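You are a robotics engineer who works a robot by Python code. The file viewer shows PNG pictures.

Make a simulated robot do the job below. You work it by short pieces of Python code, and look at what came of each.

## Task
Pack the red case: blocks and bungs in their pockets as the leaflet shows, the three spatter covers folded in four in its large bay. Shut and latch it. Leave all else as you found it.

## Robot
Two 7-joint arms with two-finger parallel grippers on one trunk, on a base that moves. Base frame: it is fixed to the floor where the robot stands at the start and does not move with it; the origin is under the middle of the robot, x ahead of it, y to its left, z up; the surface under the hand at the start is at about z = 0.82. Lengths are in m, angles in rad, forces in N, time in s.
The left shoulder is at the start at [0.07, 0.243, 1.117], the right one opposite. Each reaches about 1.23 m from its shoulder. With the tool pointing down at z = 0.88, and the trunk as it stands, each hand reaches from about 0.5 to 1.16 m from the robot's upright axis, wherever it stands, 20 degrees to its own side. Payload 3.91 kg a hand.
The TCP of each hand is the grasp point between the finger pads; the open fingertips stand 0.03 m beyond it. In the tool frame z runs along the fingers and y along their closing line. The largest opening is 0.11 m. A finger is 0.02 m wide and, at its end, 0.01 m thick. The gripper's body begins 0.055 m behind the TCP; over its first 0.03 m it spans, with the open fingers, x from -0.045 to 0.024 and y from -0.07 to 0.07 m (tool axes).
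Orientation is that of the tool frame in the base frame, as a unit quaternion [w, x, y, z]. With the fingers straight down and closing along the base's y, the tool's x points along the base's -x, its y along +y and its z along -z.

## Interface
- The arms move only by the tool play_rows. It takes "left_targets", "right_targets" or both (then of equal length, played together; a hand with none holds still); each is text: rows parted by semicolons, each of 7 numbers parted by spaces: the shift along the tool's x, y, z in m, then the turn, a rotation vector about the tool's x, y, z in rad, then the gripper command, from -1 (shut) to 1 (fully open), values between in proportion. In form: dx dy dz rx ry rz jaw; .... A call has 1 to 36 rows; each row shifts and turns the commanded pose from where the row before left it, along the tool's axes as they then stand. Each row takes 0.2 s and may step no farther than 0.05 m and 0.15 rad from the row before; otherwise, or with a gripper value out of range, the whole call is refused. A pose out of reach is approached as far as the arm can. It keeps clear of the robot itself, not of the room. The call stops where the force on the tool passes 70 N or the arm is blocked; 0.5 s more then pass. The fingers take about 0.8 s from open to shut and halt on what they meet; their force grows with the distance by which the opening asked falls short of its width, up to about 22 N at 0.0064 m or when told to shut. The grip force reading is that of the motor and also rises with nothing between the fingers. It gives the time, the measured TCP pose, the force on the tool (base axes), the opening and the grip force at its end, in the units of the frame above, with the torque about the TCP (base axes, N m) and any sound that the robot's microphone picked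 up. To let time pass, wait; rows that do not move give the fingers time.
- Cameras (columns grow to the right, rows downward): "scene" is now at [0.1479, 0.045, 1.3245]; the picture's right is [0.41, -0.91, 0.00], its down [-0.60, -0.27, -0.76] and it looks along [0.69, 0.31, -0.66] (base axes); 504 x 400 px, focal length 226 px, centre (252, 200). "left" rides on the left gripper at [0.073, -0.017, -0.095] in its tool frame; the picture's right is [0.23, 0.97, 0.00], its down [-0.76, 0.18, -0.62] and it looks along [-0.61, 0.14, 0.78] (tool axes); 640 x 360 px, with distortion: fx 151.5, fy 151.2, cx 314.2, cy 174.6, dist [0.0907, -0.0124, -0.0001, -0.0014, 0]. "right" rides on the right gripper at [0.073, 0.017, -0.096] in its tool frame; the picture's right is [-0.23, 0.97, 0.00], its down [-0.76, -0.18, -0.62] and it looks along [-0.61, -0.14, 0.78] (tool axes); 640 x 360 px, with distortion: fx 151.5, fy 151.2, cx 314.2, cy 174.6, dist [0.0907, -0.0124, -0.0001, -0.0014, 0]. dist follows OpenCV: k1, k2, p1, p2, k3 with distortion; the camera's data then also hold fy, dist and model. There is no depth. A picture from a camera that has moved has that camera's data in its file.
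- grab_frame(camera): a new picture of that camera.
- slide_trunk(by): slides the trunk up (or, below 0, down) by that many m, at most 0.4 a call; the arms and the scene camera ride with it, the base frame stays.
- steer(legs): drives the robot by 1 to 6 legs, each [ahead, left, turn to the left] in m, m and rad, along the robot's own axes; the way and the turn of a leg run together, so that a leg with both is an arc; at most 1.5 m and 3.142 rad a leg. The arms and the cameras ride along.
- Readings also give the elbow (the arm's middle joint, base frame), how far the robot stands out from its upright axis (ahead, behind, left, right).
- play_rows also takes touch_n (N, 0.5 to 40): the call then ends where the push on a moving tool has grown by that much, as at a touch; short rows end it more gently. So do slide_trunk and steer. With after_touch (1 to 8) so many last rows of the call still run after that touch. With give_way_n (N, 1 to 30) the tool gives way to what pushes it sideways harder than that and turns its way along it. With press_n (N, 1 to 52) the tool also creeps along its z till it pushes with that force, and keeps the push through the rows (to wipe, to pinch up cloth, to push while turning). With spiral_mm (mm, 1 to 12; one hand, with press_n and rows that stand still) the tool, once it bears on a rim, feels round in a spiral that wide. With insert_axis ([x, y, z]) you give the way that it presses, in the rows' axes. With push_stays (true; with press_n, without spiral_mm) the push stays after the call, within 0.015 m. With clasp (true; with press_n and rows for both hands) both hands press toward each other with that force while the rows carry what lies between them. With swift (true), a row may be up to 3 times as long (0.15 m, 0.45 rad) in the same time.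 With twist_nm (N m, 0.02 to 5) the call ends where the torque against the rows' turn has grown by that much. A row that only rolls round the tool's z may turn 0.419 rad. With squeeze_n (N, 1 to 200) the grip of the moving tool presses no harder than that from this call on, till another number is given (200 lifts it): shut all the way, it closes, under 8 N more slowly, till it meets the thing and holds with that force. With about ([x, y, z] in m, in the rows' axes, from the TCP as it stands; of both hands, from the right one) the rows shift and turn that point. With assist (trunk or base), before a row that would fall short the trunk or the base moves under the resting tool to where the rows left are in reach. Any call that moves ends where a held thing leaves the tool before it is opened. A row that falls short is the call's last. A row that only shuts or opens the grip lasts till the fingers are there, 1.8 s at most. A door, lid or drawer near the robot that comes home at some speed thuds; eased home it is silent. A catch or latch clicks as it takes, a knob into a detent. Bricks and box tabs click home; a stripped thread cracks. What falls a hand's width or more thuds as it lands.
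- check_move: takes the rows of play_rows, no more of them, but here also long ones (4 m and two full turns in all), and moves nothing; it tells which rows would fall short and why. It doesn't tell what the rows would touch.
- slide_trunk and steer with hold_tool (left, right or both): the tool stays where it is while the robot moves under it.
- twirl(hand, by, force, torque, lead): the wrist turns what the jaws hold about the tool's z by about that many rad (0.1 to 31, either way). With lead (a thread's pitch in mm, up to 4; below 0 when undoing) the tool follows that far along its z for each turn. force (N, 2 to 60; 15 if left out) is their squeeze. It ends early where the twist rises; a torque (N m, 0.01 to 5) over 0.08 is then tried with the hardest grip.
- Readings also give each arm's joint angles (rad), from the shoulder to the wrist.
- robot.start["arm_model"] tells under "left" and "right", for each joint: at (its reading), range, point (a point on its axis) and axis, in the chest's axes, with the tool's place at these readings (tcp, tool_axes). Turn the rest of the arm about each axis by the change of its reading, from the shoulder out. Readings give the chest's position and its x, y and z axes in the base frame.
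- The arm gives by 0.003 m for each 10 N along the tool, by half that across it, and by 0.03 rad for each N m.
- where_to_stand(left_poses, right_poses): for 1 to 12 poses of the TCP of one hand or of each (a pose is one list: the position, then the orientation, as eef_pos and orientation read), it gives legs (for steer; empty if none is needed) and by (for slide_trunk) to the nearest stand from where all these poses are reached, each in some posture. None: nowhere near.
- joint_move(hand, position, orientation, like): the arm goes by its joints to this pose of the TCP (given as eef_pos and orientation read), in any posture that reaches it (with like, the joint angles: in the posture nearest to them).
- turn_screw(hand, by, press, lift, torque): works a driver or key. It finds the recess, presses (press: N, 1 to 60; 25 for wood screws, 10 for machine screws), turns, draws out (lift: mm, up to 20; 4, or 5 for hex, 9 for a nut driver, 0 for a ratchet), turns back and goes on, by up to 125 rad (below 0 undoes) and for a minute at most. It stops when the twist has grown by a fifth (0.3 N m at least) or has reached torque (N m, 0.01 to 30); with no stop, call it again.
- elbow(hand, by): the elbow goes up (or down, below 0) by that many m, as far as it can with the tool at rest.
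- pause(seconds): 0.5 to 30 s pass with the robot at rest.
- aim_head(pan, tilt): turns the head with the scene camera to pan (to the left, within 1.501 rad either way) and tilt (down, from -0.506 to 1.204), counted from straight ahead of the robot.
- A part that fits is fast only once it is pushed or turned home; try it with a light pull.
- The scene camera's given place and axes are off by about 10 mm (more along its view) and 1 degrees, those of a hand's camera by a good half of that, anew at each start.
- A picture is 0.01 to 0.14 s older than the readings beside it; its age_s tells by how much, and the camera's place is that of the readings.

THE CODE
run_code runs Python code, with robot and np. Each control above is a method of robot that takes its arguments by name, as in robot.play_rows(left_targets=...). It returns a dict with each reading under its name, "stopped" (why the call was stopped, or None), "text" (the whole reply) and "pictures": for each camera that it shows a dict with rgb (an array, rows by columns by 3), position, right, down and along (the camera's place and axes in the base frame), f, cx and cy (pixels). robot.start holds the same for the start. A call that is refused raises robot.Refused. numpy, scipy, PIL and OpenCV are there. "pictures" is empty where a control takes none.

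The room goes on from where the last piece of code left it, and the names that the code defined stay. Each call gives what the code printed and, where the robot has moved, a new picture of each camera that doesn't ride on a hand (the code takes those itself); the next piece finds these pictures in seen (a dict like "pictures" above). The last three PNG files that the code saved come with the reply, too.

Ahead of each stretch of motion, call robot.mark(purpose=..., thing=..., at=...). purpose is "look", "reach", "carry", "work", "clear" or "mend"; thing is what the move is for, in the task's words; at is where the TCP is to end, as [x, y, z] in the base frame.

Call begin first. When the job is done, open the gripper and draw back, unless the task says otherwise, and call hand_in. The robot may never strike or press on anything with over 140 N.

Request:
begin()

```text
The code runs in /workdir/runs/start0.
clock: 0.0
left_eef_pos: [0.4973, 0.5435, 0.9909]
left_orientation: [-0.001, 0.0, 1.0, 0.0]
left_force: [0.0, 0.0, 0.0]
left_ft_torque: [0.0, 0.0, 0.0]
left_width: 0.1099
left_gripper_force: 0.1
left_joint angles: [-0.82, 1.464, 1.025, 2.248, 1.634, -1.77, 0.599]
left_elbow: [0.064, 0.784, 1.085]
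right_eef_pos: [0.7409, 0.0834, 0.9719]
right_orientation: [-0.001, 0.0, 1.0, 0.0]
right_force: [0.0, 0.0, 0.0]
right_ft_torque: [0.0, 0.0, 0.0]
right_width: 0.1099
right_gripper_force: 0.0
right_joint angles: [1.555, 0.358, -1.454, 1.714, -1.574, 1.677, -1.787]
right_elbow: [0.589, -0.398, 1.113]
trunk travel left (down, up): [-0.562, 0.378]
robot x, y, heading: [-0.0018, 0.0011, 0.003]
stands out: [0.79, 0.27, 0.87, 0.47]
chest position: [0.0087, 0.0045, 1.1162]
chest axes: [[1.0, -0.0001, -0.0078], [0.0001, 1.0, -0.004], [0.0078, 0.004, 1.0]]
head pan, tilt: [0.424, 0.707]
at 0 s; pictures: scene
```

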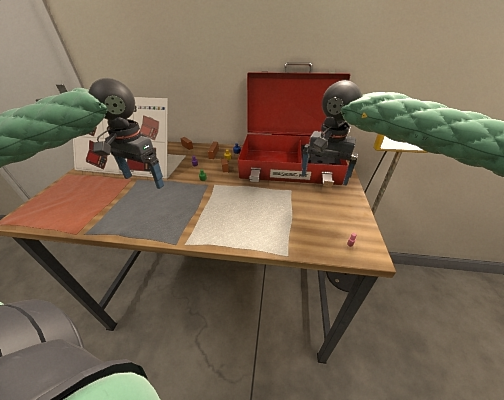

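```python
from PIL import Image
import cv2
print(robot.start.keys())
print(robot.start['text'] if 'text' in robot.start else '')
print(robot.start['arm_model'])
def save(p,name,s=1):
    im=Image.fromarray(p['rgb'])
    if s!=1: im=im.resize((int(im.width*s),int(im.height*s)),Image.LANCZOS)
    im.save(name)
P={}
for c in ['scene','left','right']:
    r=robot.grab_frame(camera=c)
    P[c]=r['pictures'][c]
    print(c,{k:v for k,v in P[c].items() if k!='rgb'})
    save(P[c],c+'.png',3 if c=='scene' else 2)
```

```text
dict_keys(['stopped', 'text', 'clock', 'left_eef_pos', 'left_orientation', 'left_force', 'left_ft_torque', 'left_width', 'left_gripper_force', 'left_joint angles', 'left_elbow', 'right_eef_pos', 'right_orientation', 'right_force', 'right_ft_torque', 'right_width', 'right_gripper_force', 'right_joint angles', 'right_elbow', 'trunk travel left (down, up)', 'robot x, y, heading', 'stands out', 'chest position', 'chest axes', 'head pan, tilt', 'pictures', 'arm_model'])
clock: 0.0
left_eef_pos: [0.4973, 0.5435, 0.9909]
left_orientation: [-0.001, 0.0, 1.0, 0.0]
left_force: [0.0, 0.0, 0.0]
left_ft_torque: [0.0, 0.0, 0.0]
left_width: 0.1099
left_gripper_force: 0.1
left_joint angles: [-0.82, 1.464, 1.025, 2.248, 1.634, -1.77, 0.599]
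left_elbow: [0.064, 0.784, 1.085]
right_eef_pos: [0.7409, 0.0834, 0.9719]
right_orientation: [-0.001, 0.0, 1.0, 0.0]
right_force: [0.0, 0.0, 0.0]
right_ft_torque: [0.0, 0.0, 0.0]
right_width: 0.1099
right_gripper_force: 0.0
right_joint angles: [1.555, 0.358, -1.454, 1.714, -1.574, 1.677, -1.787]
right_elbow: [0.589, -0.398, 1.113]
trunk travel left (down, up): [-0.562, 0.378]
robot x, y, heading: [-0.0018, 0.0011, 0.003]
stands out: [0.79, 0.27, 0.87, 0.47]
chest position: [0.0087, 0.0045, 1.1162]
chest axes: [[1.0, -0.0001, -0.0078], [0.0001, 1.0, -0.004], [0.0078, 0.004, 1.0]]
head pan, tilt: [0.424, 0.707]
{'left': {'at': [-0.82048, 1.46398, 1.02416, 2.24851, 1.63328, -1.77046, 0.59847], 'range': [[-1.15192, 2.96706], [-0.40143, 2.56563], [-2.56563, 2.56563], [0.03491, 2.51327], [-2.86234, 2.86234], [-2.00713, 2.00713], [-3.00197, 3.00197]], 'point': [[0.0613, 0.1514, 0.0018], [0.0613, 0.238, 0.0022], [0.0487, 0.3994, -0.0091], [0.0556, 0.7792, -0.0276], [0.205, 0.7217, 0.0079], [0.4791, 0.5338, 0.0774], [0.4798, 0.5343, 0.0224]], 'axis': [[0.0, -1.0, -0.004], [0.6875, 0.0029, -0.7261], [0.0774, -0.9946, 0.0692], [0.2121, -0.0514, -0.9759], [-0.8074, 0.5534, -0.2046], [-0.5627, -0.8265, -0.0148], [-0.0136, -0.0086, 0.9999]], 'slides': [False, False, False, False, False, False, False], 'tcp': [0.4817, 0.5355, -0.1126], 'tool_axes': [[-0.9999, -0.0005, -0.0136], [-0.0006, 1.0, 0.0086], [0.0136, 0.0086, -0.9999]]}, 'right': {'at': [1.55491, 0.35849, -1.45456, 1.71391, -1.57499, 1.67726, -1.78792], 'range': [[-1.15192, 2.96706], [-0.40143, 2.56563], [-2.56563, 2.56563], [0.03491, 2.51327], [-2.86234, 2.86234], [-2.00713, 2.00713], [-3.00197, 3.00197]], 'point': [[0.0613, -0.1604, 0.0006], [0.0613, -0.247, 0.0002], [0.2132, -0.3039, -0.0012], [0.5807, -0.4022, -0.0003], [0.6509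, -0.2552, 0.0187], [0.723, 0.0741, 0.0584], [0.7237, 0.0745, 0.0034]], 'axis': [[0.0, -1.0, -0.004], [-0.0081, 0.004, -1.0], [0.9364, -0.3509, -0.009], [-0.0327, -0.1126, 0.9931], [0.2124, 0.9702, 0.117], [-0.9765, 0.2152, -0.0119], [0.014, 0.0079, -0.9999]], 'slides': [False, False, False, False, False, False, False], 'tcp': [0.7256, 0.0756, -0.1316], 'tool_axes': [[-0.9999, -0.0002, -0.014], [-0.0004, 1.0, 0.0079], [0.014, 0.0079, -0.9999]]}}
scene {'position': array([0.1479, 0.045 , 1.3245]), 'right': array([ 4.119e-01, -9.112e-01,  5.000e-04]), 'down': array([-0.5971, -0.2703, -0.7552]), 'along': array([ 0.6883,  0.3108, -0.6555]), 'f': 225.7, 'cx': 252.0, 'cy': 200.0, 'age_s': 0.041}
left {'position': array([0.425 , 0.5264, 1.0866]), 'right': array([-0.2269,  0.9739,  0.0028]), 'down': array([0.7628, 0.176 , 0.6221]), 'along': array([ 0.6054,  0.1434, -0.7829]), 'f': 151.5, 'cx': 314.2, 'cy': 174.6, 'fy': 151.2, 'dist': array([ 0.0907, -0.0124, -0.0001, -0.0014,  0.    ]), 'model': 'radial', 'age_s': 0.042}
right {'position': array([0.6682, 0.1007, 1.0671]), 'right': array([0.2276, 0.9738, 0.0013]), 'down': array([ 0.7624, -0.1791,  0.6218]), 'along': array([ 0.6057, -0.1406, -0.7832]), 'f': 151.5, 'cx': 314.2, 'cy': 174.6, 'fy': 151.2, 'dist': array([ 0.0907, -0.0124, -0.0001, -0.0014,  0.    ]), 'model': 'radial', 'age_s': 0.023}
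at 0 s; pictures: scene.png, left.png, right.png
```

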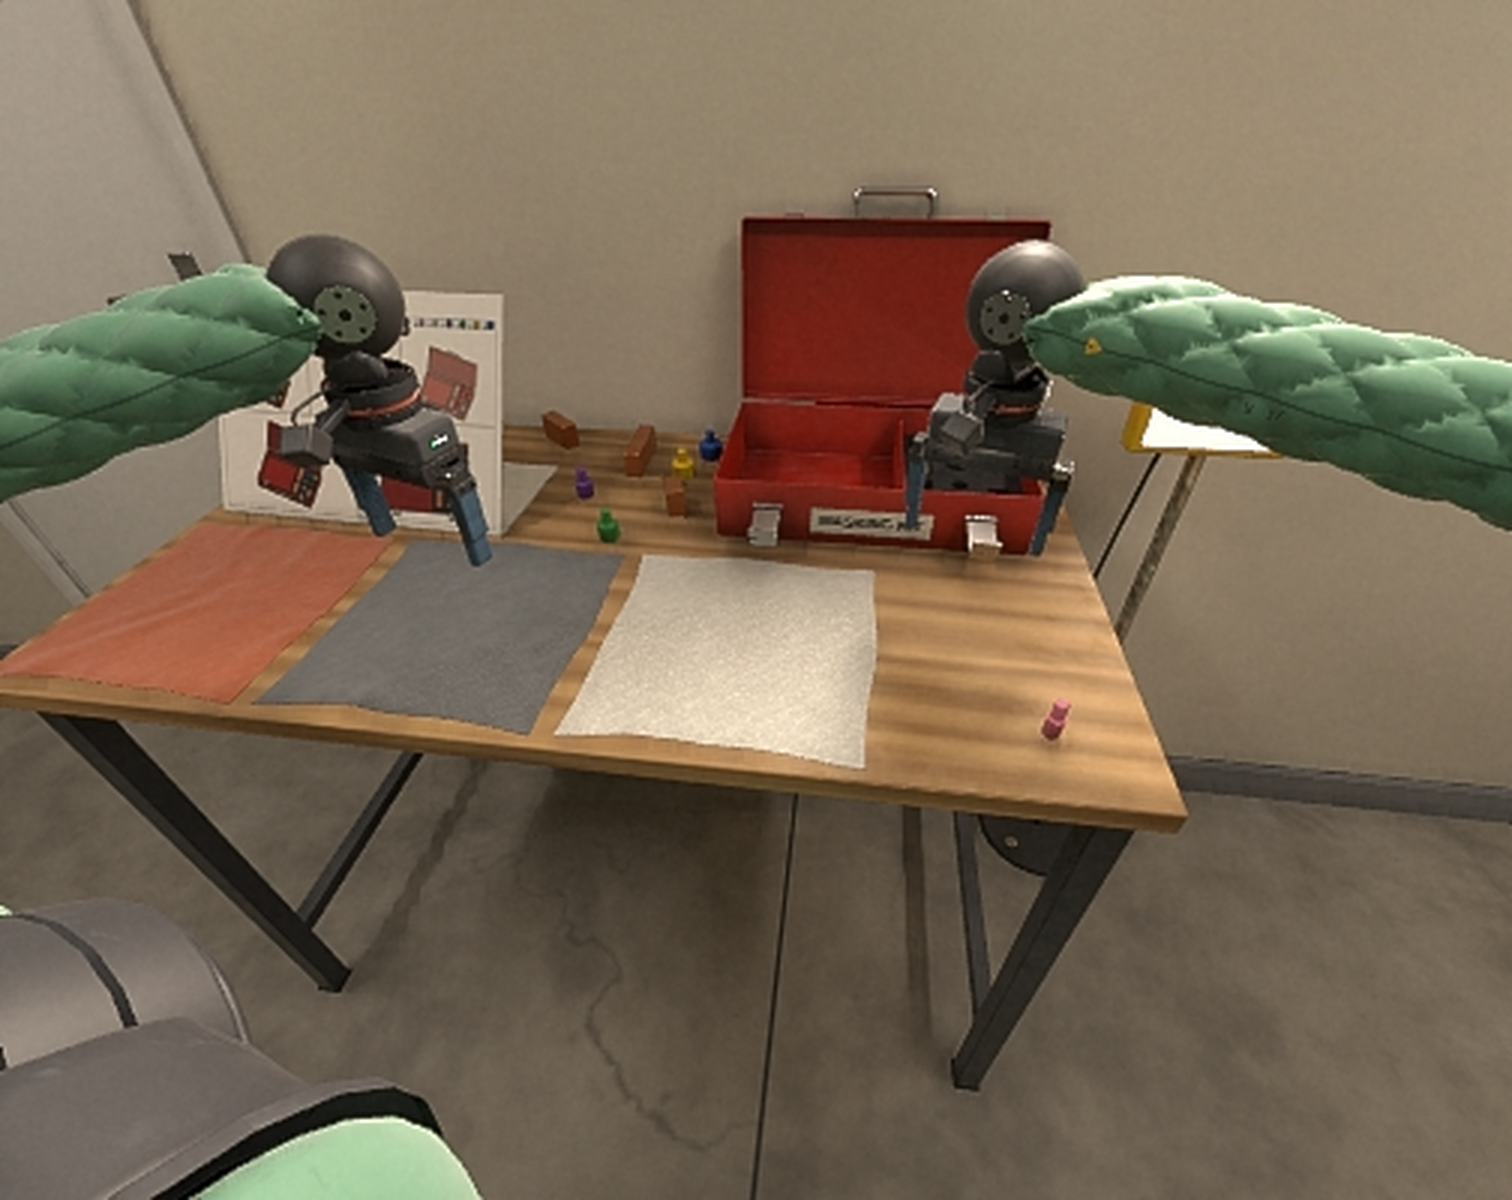

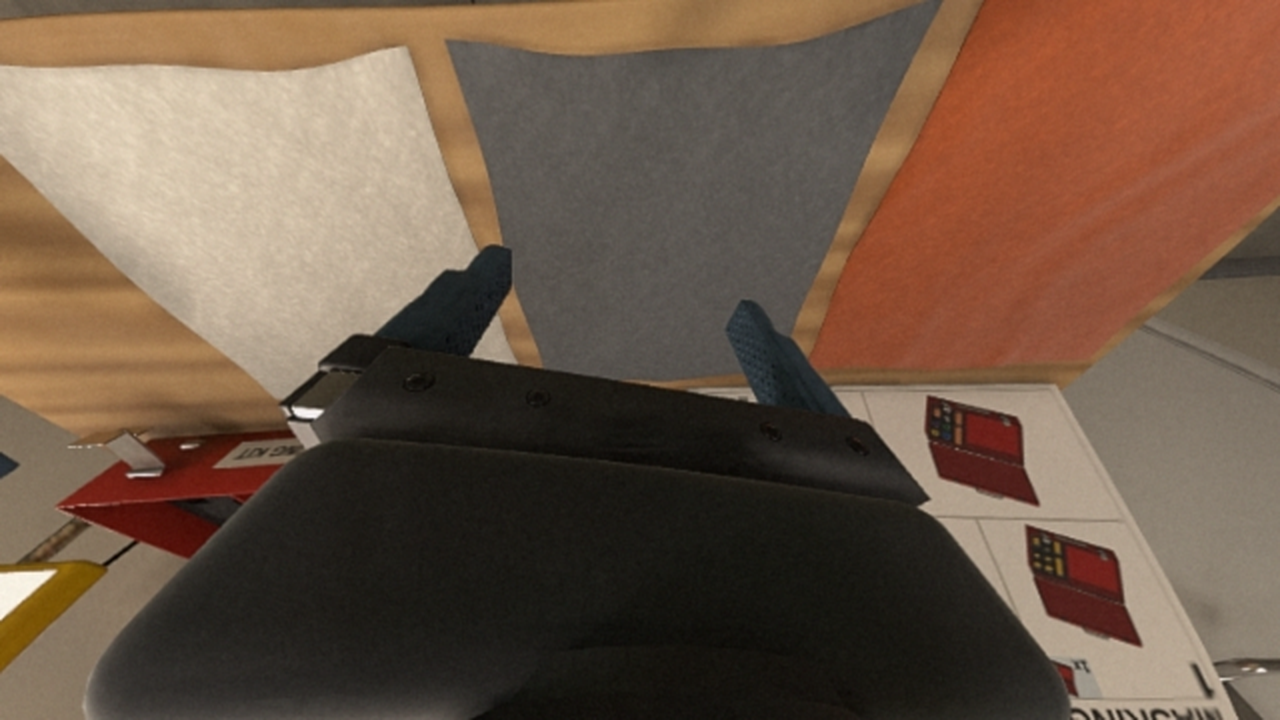

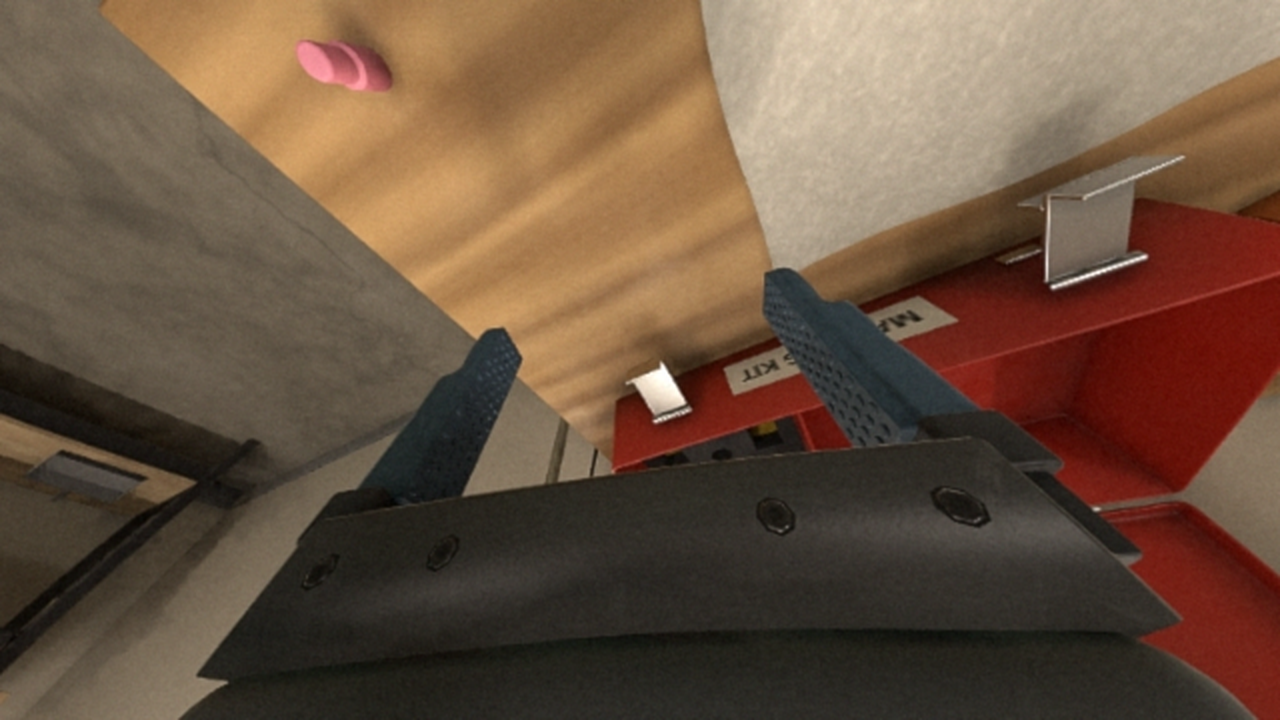

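```python
from scipy.spatial.transform import Rotation as Rot
np.set_printoptions(precision=4,suppress=True,linewidth=160)
def ray(p,u,v):
    if 'dist' in p:
        K=np.array([[p['f'],0,p['cx']],[0,p['fy'],p['cy']],[0,0,1.]])
        xy=cv2.undistortPointsIter(np.array([[[u,v]]],float),K,np.array(p['dist'],float),None,None,(cv2.TERM_CRITERIA_COUNT|cv2.TERM_CRITERIA_EPS,100,1e-9))[0,0]
    else:
        xy=[(u-p['cx'])/p['f'],(v-p['cy'])/p['f']]
    d=xy[0]*np.array(p['right'])+xy[1]*np.array(p['down'])+np.array(p['along'])
    return d/np.linalg.norm(d)
def hit(p,u,v,z=0.82):
    d=ray(p,u,v);o=np.array(p['position'])
    return o+d*(z-o[2])/d[2]
def proj(p,X):
    X=np.atleast_2d(X)-np.array(p['position'])
    x=X@np.array(p['right']);y=X@np.array(p['down']);z=X@np.array(p['along'])
    x=x/z;y=y/z
    if 'dist' in p:
        k1,k2,p1,p2,k3=p['dist'];r2=x*x+y*y
        f=1+k1*r2+k2*r2*r2+k3*r2**3
        xd=x*f+2*p1*x*y+p2*(r2+2*x*x);yd=y*f+p1*(r2+2*y*y)+2*p2*x*y
        return np.stack([xd*p['f']+p['cx'],yd*p['fy']+p['cy']],1)
    return np.stack([x*p['f']+p['cx'],y*p['f']+p['cy']],1)
def tri(obs):
    A=np.zeros((3,3));b=np.zeros(3)
    for p,u,v in obs:
        d=ray(p,u,v);M=np.eye(3)-np.outer(d,d);A+=M;b+=M@np.array(p['position'])
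    X=np.linalg.solve(A,b)
    return X,[float(np.linalg.norm(np.cross(ray(p,u,v),X-p['position']))) for p,u,v in obs]
S=P['scene']
pts={'tab_fr':(1186,815),'tab_fl':(0,678),'tab_br':(1065,500),'tab_bk':(505,427),'tab_l':(215,507),
'w_nl':(555,735),'w_nr':(864,767),'w_fr':(874,571),'w_fl':(642,556),
'g_nl':(254,703),'g_nr':(529,734),'g_fr':(625,556),'g_fl':(408,542),
'o_nl':(0,668),'o_nr':(232,702),'o_fr':(393,540),'o_fl':(192,524),
'case_fl':(718,533),'case_fr':(1035,554),'pink':(1052,736),'green':(609,537),'purple':(584,495),'yellow':(682,473),'blue':(709,455),'b1':(561,440),'b2':(640,465),'b3':(676,510),'leaf_l':(224,512),'leaf_r':(501,534)}
for k,(u,v) in pts.items(): print(k,hit(S,u/3-1/3,v/3-1/3))
print(tri([(S,555/3,735/3),(P['left'],408/2,46/2)]))
print(tri([(S,254/3,703/3),(P['left'],942/2,0/2)]))
print(tri([(S,529/3,734/3),(P['left'],446/2,40/2)]))
print(tri([(S,874/3,571/3),(P['right'],773/2,270/2)]))
print(tri([(S,1186/3,815/3),(P['right'],102/2,10/2)]))
def crop(p,box,s,name,rot=False):
    im=Image.fromarray(p['rgb']).crop(box);im=im.resize((int(im.width*s),int(im.height*s)),Image.BICUBIC)
    if rot: im=im.rotate(180)
    im.save(name)
crop(S,(60,80,260,200),7,'a.png')
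crop(S,(220,50,400,200),7,'b.png')
```

```text
tab_fr [ 0.5772 -0.1536  0.82  ]
tab_fl [0.2566 0.9281 0.82  ]
tab_br [ 1.0449 -0.0139  0.82  ]
tab_bk [0.9003 0.8312 0.82  ]
tab_l [0.5521 1.0317 0.82  ]
w_nl [0.4282 0.3766 0.82  ]
w_nr [0.5122 0.1053 0.82  ]
w_fr [0.7854 0.1791 0.82  ]
w_fl [0.6963 0.4479 0.82  ]
g_nl [0.3395 0.6658 0.82  ]
g_nr [0.4192 0.3992 0.82  ]
g_fr [0.6876 0.467  0.82  ]
g_fl [0.5994 0.7326 0.82  ]
o_nl [0.2644 0.9444 0.82  ]
o_nr [0.3316 0.6863 0.82  ]
o_fr [0.5948 0.7532 0.82  ]
o_fl [0.513  1.0202 0.82  ]
case_fl [0.7785 0.3848 0.82  ]
case_fr [0.9001 0.0077 0.82  ]
pink [ 0.6166 -0.0427  0.82  ]
green [0.7133 0.5074 0.82  ]
purple [0.783  0.5951 0.82  ]
yellow [0.8912 0.5003 0.82  ]
blue [0.9546 0.4891 0.82  ]
b1 [0.9014 0.722  0.82  ]
b2 [0.8858 0.5682 0.82  ]
b3 [0.8028 0.4603 0.82  ]
leaf_l [0.549 1.009 0.82 ]
leaf_r [0.6617 0.6373 0.82  ]
(array([0.4375, 0.387 , 0.8017]), [0.00021434165480344814, 0.00021434165480352922])
(array([0.3478, 0.7009, 0.7934]), [0.0036311275397464377, 0.0036311275397463683])
(array([0.4283, 0.4103, 0.8019]), [4.658665358211528e-05, 4.65866535820743e-05])
(array([0.8078, 0.1905, 0.8062]), [0.009356340633883459, 0.009356340633883388])
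(array([ 0.5827, -0.1577,  0.8135]), [0.0008180683697430281, 0.0008180683697431299])
at 0 s; pictures: a.png, b.png
```

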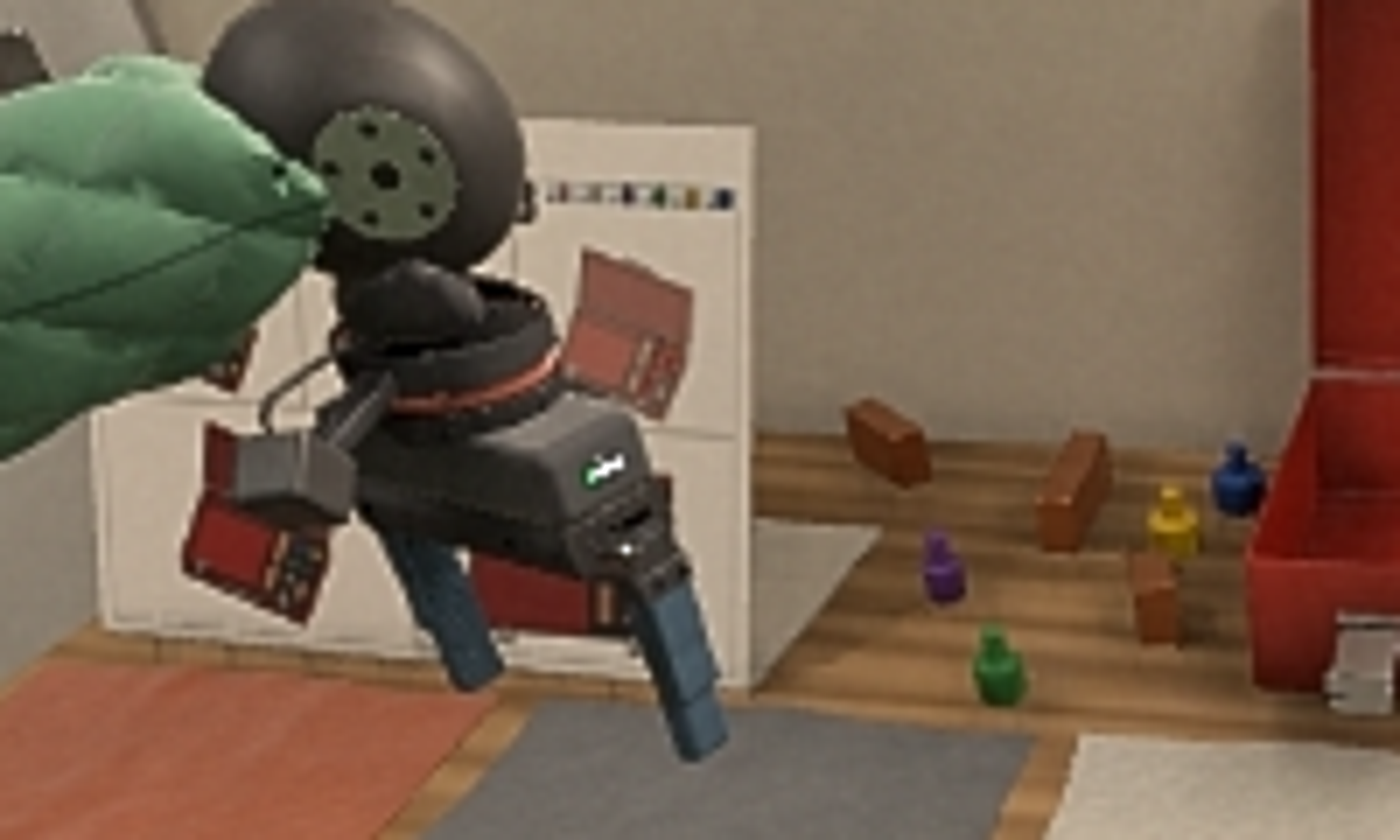

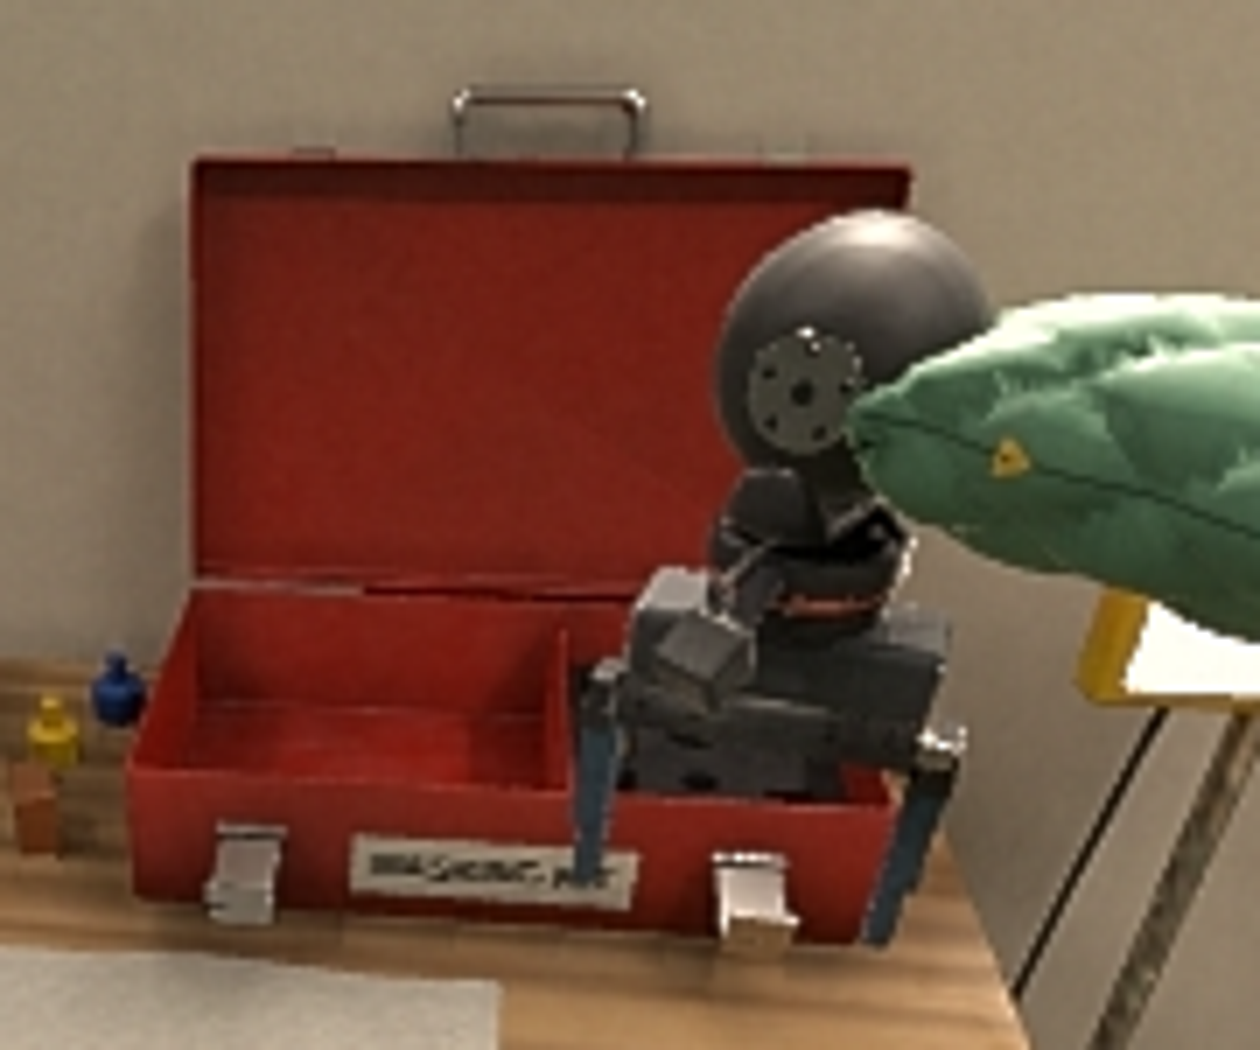

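```python
ST={'r':robot.start}
def q2R(q): return Rot.from_quat([q[1],q[2],q[3],q[0]]).as_matrix()
def R2q(R):
    q=Rot.from_matrix(R).as_quat(); return [float(q[3]),float(q[0]),float(q[1]),float(q[2])]
def pose(h,r=None):
    r=r or ST['r']; return np.array(r[h+'_eef_pos'],float),q2R(r[h+'_orientation'])
R0=np.array([[-1,0,0],[0,1,0],[0,0,-1.]])
def Rz(a): return Rot.from_rotvec([0,0,a]).as_matrix()
def Ry(a): return Rot.from_rotvec([0,a,0]).as_matrix()
def Rx(a): return Rot.from_rotvec([a,0,0]).as_matrix()
def rows_from(p,R,seq):
    out=[]
    for (p2,R2,j) in seq:
        d=R.T@(np.array(p2)-p); rv=Rot.from_matrix(R.T@R2).as_rotvec()
        out.append(' '.join('%.5f'%x for x in [*d,*rv])+' %.4f'%j)
        p,R=np.array(p2,float),R2
    return '; '.join(out)
def chk(h,seq):
    p,R=pose(h)
    try:
        r=robot.check_move(**{h+'_targets':rows_from(p,R,seq)})
        return r['text']
    except robot.Refused as e: return 'REF '+str(e)
for x,y in [(0.45,-0.14),(0.40,-0.14),(0.40,-0.4),(0.42,0.2),(0.97,0.1),(0.95,-0.55)]:
    print('R',x,y,chk('right',[((x,y,0.97),R0,1),((x,y,0.835),R0,1)]))
for x,y in [(0.45,0.14),(0.40,0.14),(0.40,0.45),(0.42,-0.1)]:
    print('L',x,y,chk('left',[((x,y,0.97),R0,1),((x,y,0.835),R0,1)]))
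```

```text
R 0.45 -0.14 right hand would fall short: row 2 (row 2: joint 4 at its end (1 is at the shoulder); short by 0.101 m and 0.0 rad; another posture of the arm reaches the last pose; with assist the robot looks for a place from which the rows are in reach)
R 0.4 -0.14 right hand would fall short: row 1, 2 (row 1: joint 4 at its end (1 is at the shoulder); short by 0.05 m and 0.0 rad; the last pose is in reach with the trunk moved by 0.15 m; with assist the robot looks for a place from which the rows are in reach)
R 0.4 -0.4 right hand would fall short: row 1, 2 (row 1: joint 4 at its end (1 is at the shoulder); short by 0.094 m and 0.0 rad; the last pose is in reach with the trunk moved by 0.1 m; with assist the robot looks for a place from which the rows are in reach)
R 0.42 0.2 every row is in reach
R 0.97 0.1 every row is in reach
R 0.95 -0.55 every row is in reach
L 0.45 0.14 left hand would fall short: row 1 (row 1: joint 4 at its end (1 is at the shoulder); short by 0.091 m and 0.0 rad; another posture of the arm reaches the last pose; with assist the robot looks for a place from which the rows are in reach)
L 0.4 0.14 left hand would fall short: row 1, 2 (row 1: joint 4 at its end (1 is at the shoulder); short by 0.208 m and 0.0 rad; the last pose is in reach with the trunk moved by 0.1 m; with assist the robot looks for a place from which the rows are in reach)
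L 0.4 0.45 left hand would fall short: row 1, 2 (row 1: joint 4 at its end (1 is at the shoulder); short by 0.005 m and 0.0 rad; another posture of the arm reaches the last pose; with assist the robot looks for a place from which the rows are in reach)
L 0.42 -0.1 left hand would fall short: row 1, 2 (row 1: joint 4 at its end (1 is at the shoulder); short by 0.337 m and 0.0 rad; another posture of the arm reaches the last pose; with assist the robot looks for a place from which the rows are in reach)
at 0 s; pictures: scene
```

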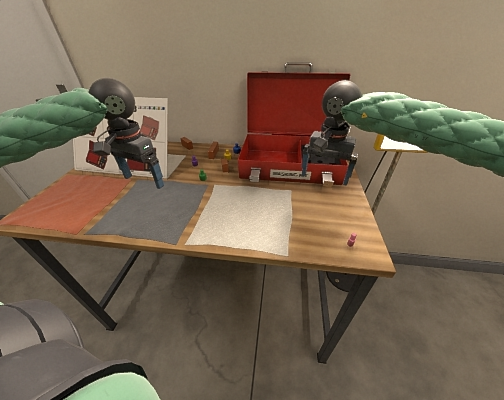

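```python
import time
TH=0.292
RT=Rz(TH)
def T(X): return np.asarray(X,float)@RT      # base -> table frame
def B(X): return np.asarray(X,float)@RT.T    # table -> base
for k,(u,v) in pts.items(): print(k,T(hit(S,u/3-1/3,v/3-1/3,0.806)))
L=P['left']
for a,b in [((224,512),(1057,385)),((219,414),(1122,520))]:
    X,e=tri([(S,a[0]/3-1/3,a[1]/3-1/3),(L,b[0]/2-.25,b[1]/2-.25)]);print(T(X),e)
for uu in [0.82,0.85,0.88,0.91]:
    d=T(ray(S,503/3,295/3));o=T(S['position']);print(o+d*(uu-o[0])/d[0])
crop(L,(420,180,640,360),5,'a.png',True)
```

```text
tab_fr [ 0.5183 -0.322   0.806 ]
tab_fl [0.5229 0.8376 0.806 ]
tab_br [ 1.02   -0.3228  0.806 ]
tab_bk [1.1277 0.5517 0.806 ]
tab_l [0.8443 0.8521 0.806 ]
w_nl [0.5285 0.244  0.806 ]
w_nr [ 0.531  -0.0479  0.806 ]
w_fr [ 0.8217 -0.0561  0.806 ]
w_fl [0.8135 0.2349 0.806 ]
g_nl [0.5269 0.5548 0.806 ]
g_nr [0.5264 0.2689 0.806 ]
g_fr [0.8107 0.2562 0.806 ]
g_fl [0.8024 0.5437 0.806 ]
o_nl [0.5353 0.8513 0.806 ]
o_nr [0.5252 0.5774 0.806 ]
o_fr [0.804  0.5653 0.806 ]
o_fl [0.8024 0.8523 0.806 ]
case_fl [0.8758 0.1484 0.806 ]
case_fr [ 0.8839 -0.2587  0.806 ]
pink [ 0.59   -0.2245  0.806 ]
green [0.8479 0.2884 0.806 ]
purple [0.9424 0.354  0.806 ]
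yellow [1.0209 0.2288 0.806 ]
blue [1.08   0.1989 0.806 ]
b1 [1.0965 0.4439 0.806 ]
b2 [1.0357 0.2971 0.806 ]
b3 [0.9221 0.2155 0.806 ]
leaf_l [0.8346 0.8307 0.806 ]
leaf_r [0.8355 0.4315 0.806 ]
[0.8859 0.8945 0.7775] [0.00995687232057486, 0.00995687232057508]
[0.8609 0.7708 0.9491] [0.009276242184971134, 0.009276242184971018]
[0.82   0.342  1.1128]
[0.85   0.3574 1.1033]
[0.88   0.3728 1.0938]
[0.91   0.3882 1.0842]
at 0 s; pictures: a.png
```

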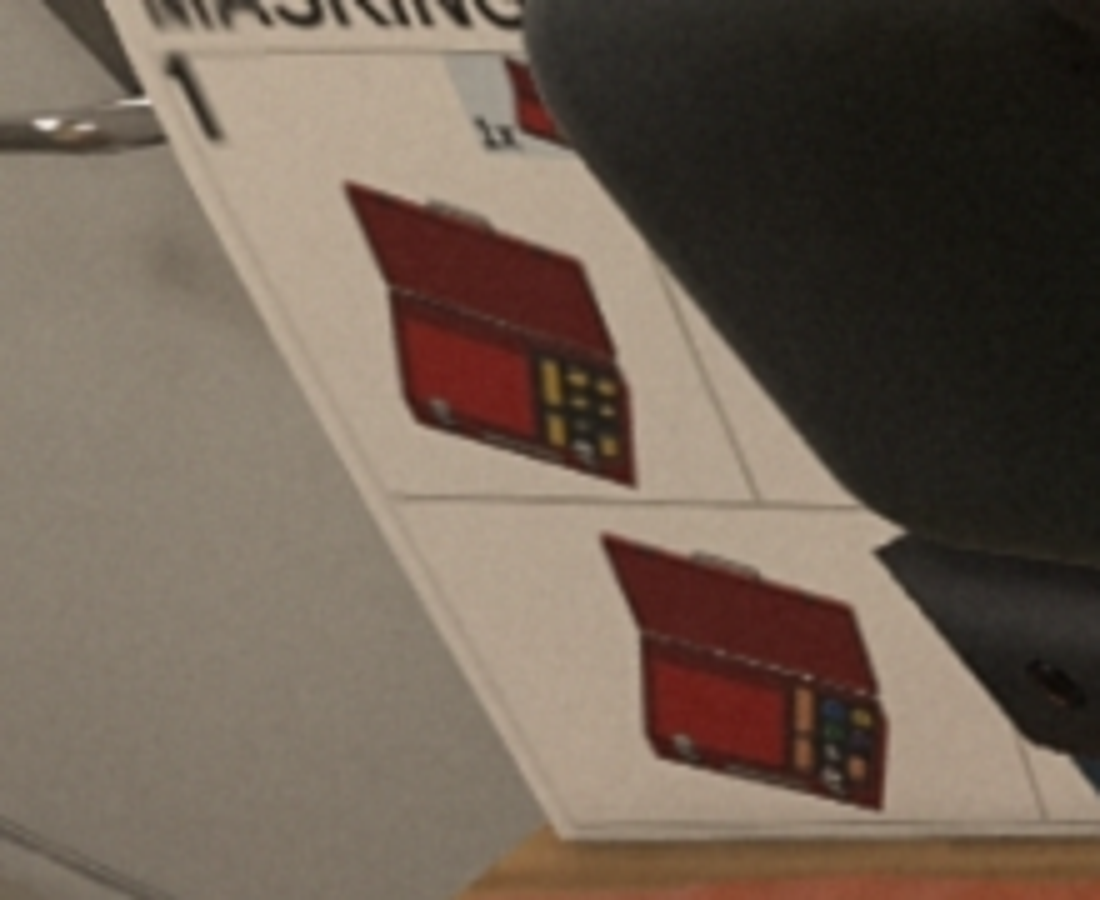

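```python
from scipy.spatial.transform import Slerp
JAW={'left':1.0,'right':1.0}
LOG=[]
def jw(w): return float(np.clip(w/0.11*2-1,-1,1))
def RW(yaw=0,pitch=0,roll=0):
    # tool orientation in base frame; yaw about z from table axes, pitch: fingers lean to table-ahead, roll: fingers lean to the left
    return RT@Rz(yaw)@Rx(roll)@Ry(-pitch)@R0
def dense(p0,Rr0,j0,wps,blend):
    Ps=[np.array(p0,float)]+[np.array(w[0],float) for w in wps]
    Rs=[Rr0]+[w[1] for w in wps]; Js=[j0]+[w[2] for w in wps]
    n=len(Ps); M=60
    t=np.linspace(0,n-1,(n-1)*M+1)
    Pd=np.stack([np.interp(t,np.arange(n),[p[k] for p in Ps]) for k in range(3)],1)
    for i in range(1,n-1):
        b=blend[i-1] if hasattr(blend,'__len__') else blend
        la=np.linalg.norm(Ps[i]-Ps[i-1]);lb=np.linalg.norm(Ps[i+1]-Ps[i])
        if b<=0 or la<1e-4 or lb<1e-4: continue
        fa=min(0.5,b/la);fb=min(0.5,b/lb)
        A=Ps[i]+(Ps[i-1]-Ps[i])*fa;C=Ps[i]+(Ps[i+1]-Ps[i])*fb
        m=(t>=i-fa)&(t<=i+fb)
        s=np.where(t[m]<i,0.5*(t[m]-(i-fa))/fa,0.5+0.5*(t[m]-i)/fb)[:,None]
        Pd[m]=(1-s)**2*A+2*s*(1-s)*Ps[i]+s*s*C
    Rd=Slerp(np.arange(n),Rot.from_matrix(np.array(Rs)))(t)
    Jd=np.interp(t,np.arange(n),Js)
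    return Pd,Rd,Jd
def plan(h,wps,v=0.04,w=0.12,blend=0.04,N=None,start=None):
    p0,Rr0=start or pose(h)
    Pd,Rd,Jd=dense(p0,Rr0,JAW[h],wps,blend)
    ds=np.maximum(np.linalg.norm(np.diff(Pd,axis=0),axis=1)/v,(Rd[:-1].inv()*Rd[1:]).magnitude()/w)+1e-7
    s=np.r_[0,np.cumsum(ds)]
    n=max(int(np.ceil(s[-1]+1.5)),2)
    if N: n=max(n,N)
    wt=np.ones(n)
    if n>=4: wt[0]=0.4;wt[1]=0.85;wt[-1]=0.4;wt[-2]=0.85
    elif n==3: wt[0]=wt[-1]=0.6
    sk=np.cumsum(wt)/wt.sum()*s[-1]
    idx=np.interp(sk,s,np.arange(len(s)))
    sl=Slerp(np.arange(len(s)),Rd)
    return [(np.array([np.interp(i,np.arange(len(s)),Pd[:,k]) for k in range(3)]),sl(min(i,len(s)-1)).as_matrix(),float(np.interp(i,np.arange(len(s)),Jd))) for i in idx]
def show(r,hs=('left','right')):
    for h in hs:
        p,R=pose(h,r)
        print(h,'T',T(p),'z-axis',T(R[:,2]),'y',T(R[:,1]),'F',T(r[h+'_force']),'w',r[h+'_width'],'gf',r[h+'_gripper_force'],'q',r[h+'_joint angles'])
    ex=[l for l in r['text'].split('\n') if not any(l.startswith(k) for k in ('left_','right_','trunk travel','stands out','chest','head pan','robot x'))]
    print('stopped:',r['stopped'],'|',' / '.join(ex))
def play(seqs,quiet=False,**kw):
    n=max(len(s) for s in seqs.values())
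    seqs={h:list(s)+[s[-1]]*(n-len(s)) for h,s in seqs.items()}
    k=0
    nch=int(np.ceil(n/36)); step=int(np.ceil(n/nch))
    while k<n:
        a={h+'_targets':rows_from(*pose(h),s[k:k+step]) for h,s in seqs.items()}
        r=robot.play_rows(**a,**kw); ST['r']=r; LOG.append(r['text'])
        for h,s in seqs.items(): JAW[h]=s[min(k+step,n)-1][2]
        k+=step
        if r['stopped']: break
    if not quiet: show(r,list(seqs))
    return r
def go(h,wps,v=0.04,w=0.12,blend=0.04,N=None,**kw): return play({h:plan(h,wps,v,w,blend,N)},**kw)
def go2(lw,rw,v=0.04,w=0.12,blend=0.04,**kw):
    n=max(len(plan('left',lw,v,w,blend)),len(plan('right',rw,v,w,blend)))
    return play({'left':plan('left',lw,v,w,blend,n),'right':plan('right',rw,v,w,blend,n)},**kw)
def mark(purpose,thing,atT): robot.mark(purpose=purpose,thing=thing,at=[float(x) for x in B(atT)])
SH={}
def shot(c,name=None,s=2,key=None):
    r=robot.grab_frame(camera=c);p=r['pictures'][c]
    if c!='scene': p['tcp']=pose(c)
    if key: SH[key]=p
    if name:
        im=Image.fromarray(p['rgb']);im=im.resize((int(im.width*s),int(im.height*s)),Image.LANCZOS);im.save(name)
    return p
tgt=[0.785,0.645,1.03]
wps=[(B(tgt),RW(0,np.radians(45)),1.0)]
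print(chk('left',plan('left',wps)))
mark('look','leaflet',tgt)
r=go('left',wps)
p=shot('left',key='leaf1')
crop(p,(0,0,640,360),2.4,'a.png',True)
```

```text
every row is in reach
left T [0.7831 0.6446 1.0323] z-axis [ 0.7062  0.0007 -0.708 ] y [0.0036 1.     0.0045] F [ 0.3161  0.0094 -0.1   ] w 0.1099 gf 0.0 q [-0.703, 1.185, 1.103, 1.906, 1.183, -1.232, 0.264]
stopped: None | clock: 3.2 / left joints allow a turn about the tool's z of: [3.316, -3.491]
at 3 s; pictures: scene, a.png
```

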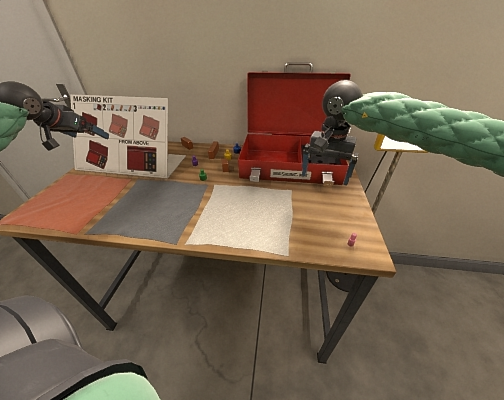

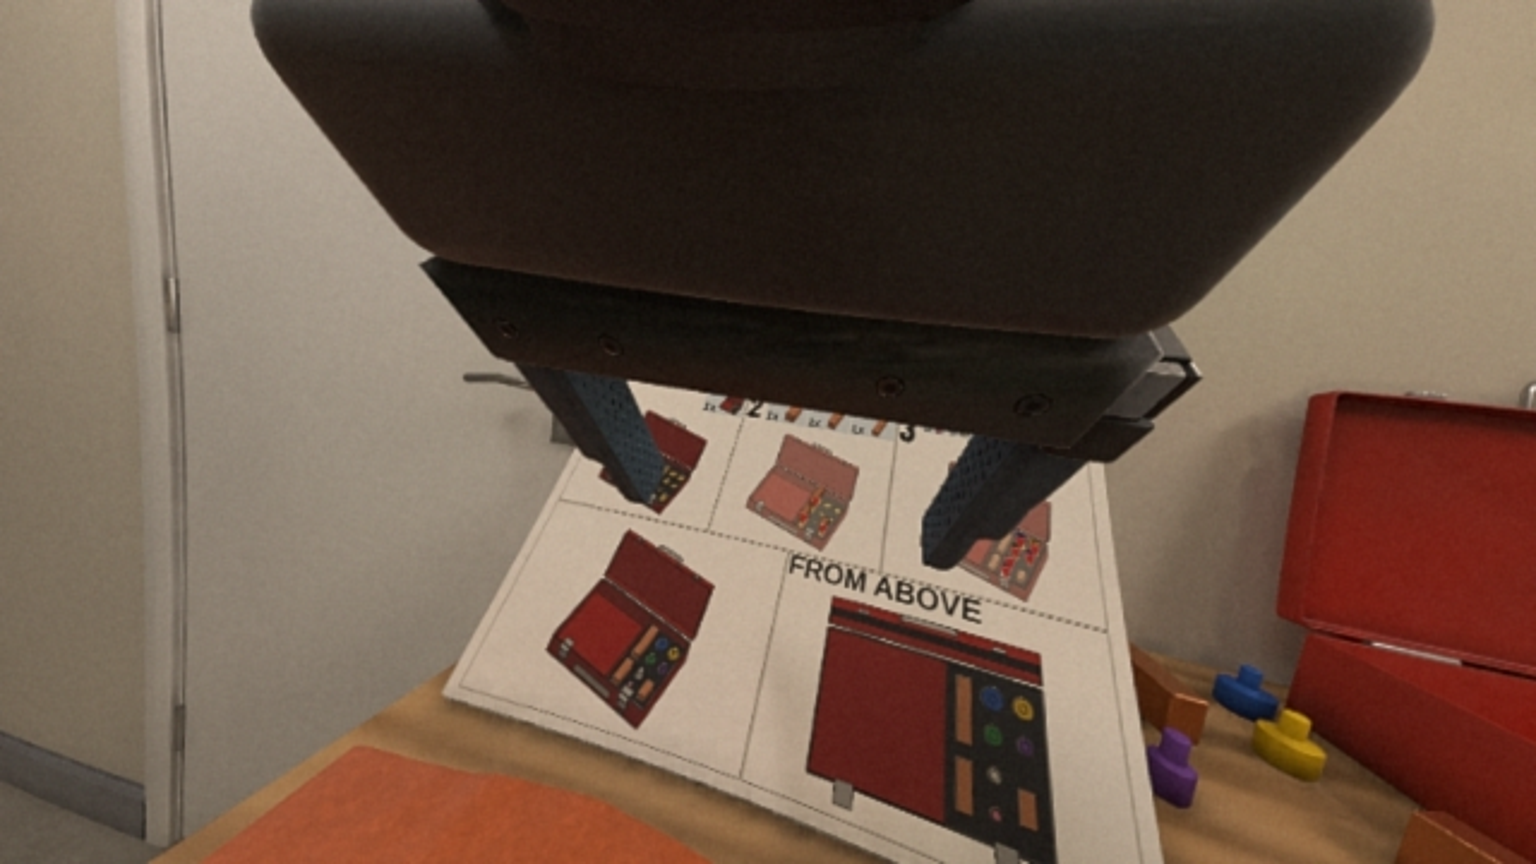

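```python
def avgshot(c,n=6,key=None):
    ps=[shot(c) for _ in range(n)]
    p=dict(ps[-1]);p['rgb']=np.mean([q['rgb'].astype(float) for q in ps],0).round().astype(np.uint8)
    if key: SH[key]=p
    return p
def rect(p,O,ex,ey,w,h,res,name=None,gain=1.0):
    # O, ex, ey in table frame; picture columns along ex, rows along ey
    a,b=np.meshgrid(np.arange(int(w/res))*res,np.arange(int(h/res))*res)
    X=np.array(O)[None,None]+a[...,None]*np.array(ex)+b[...,None]*np.array(ey)
    Xb=B(X.reshape(-1,3))
    uv=proj(p,Xb)
    dd=Xb-p['position'];cosang=(dd@p['along'])/np.linalg.norm(dd,axis=1)
    uv[cosang<0.38]=-10
    uv=uv.reshape(*a.shape,2).astype(np.float32)
    im=cv2.remap(p['rgb'],uv[...,0],uv[...,1],cv2.INTER_CUBIC)
    im=np.clip(im.astype(float)*gain,0,255).astype(np.uint8)
    if name: Image.fromarray(im).save(name)
    return im
p=avgshot('left',8,'leaf1')
s30,c30=np.sin(np.radians(30)),np.cos(np.radians(30))
rect(p,[0.835+0.3*s30,0.86,0.806+0.3*c30],[0,-1,0],[-s30,0,-c30],0.46,0.32,0.0003,'a.png',1.4)
q=dict(p);q['rgb']=np.clip(p['rgb']*1.7,0,255).astype(np.uint8)
crop(q,(185,0,315,120),10,'b.png',True)
s=avgshot('scene',8,'scene1')
crop(s,(65,90,185,185),11,'c.png')
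```

```text
at 3 s; pictures: a.png, b.png, c.png
```

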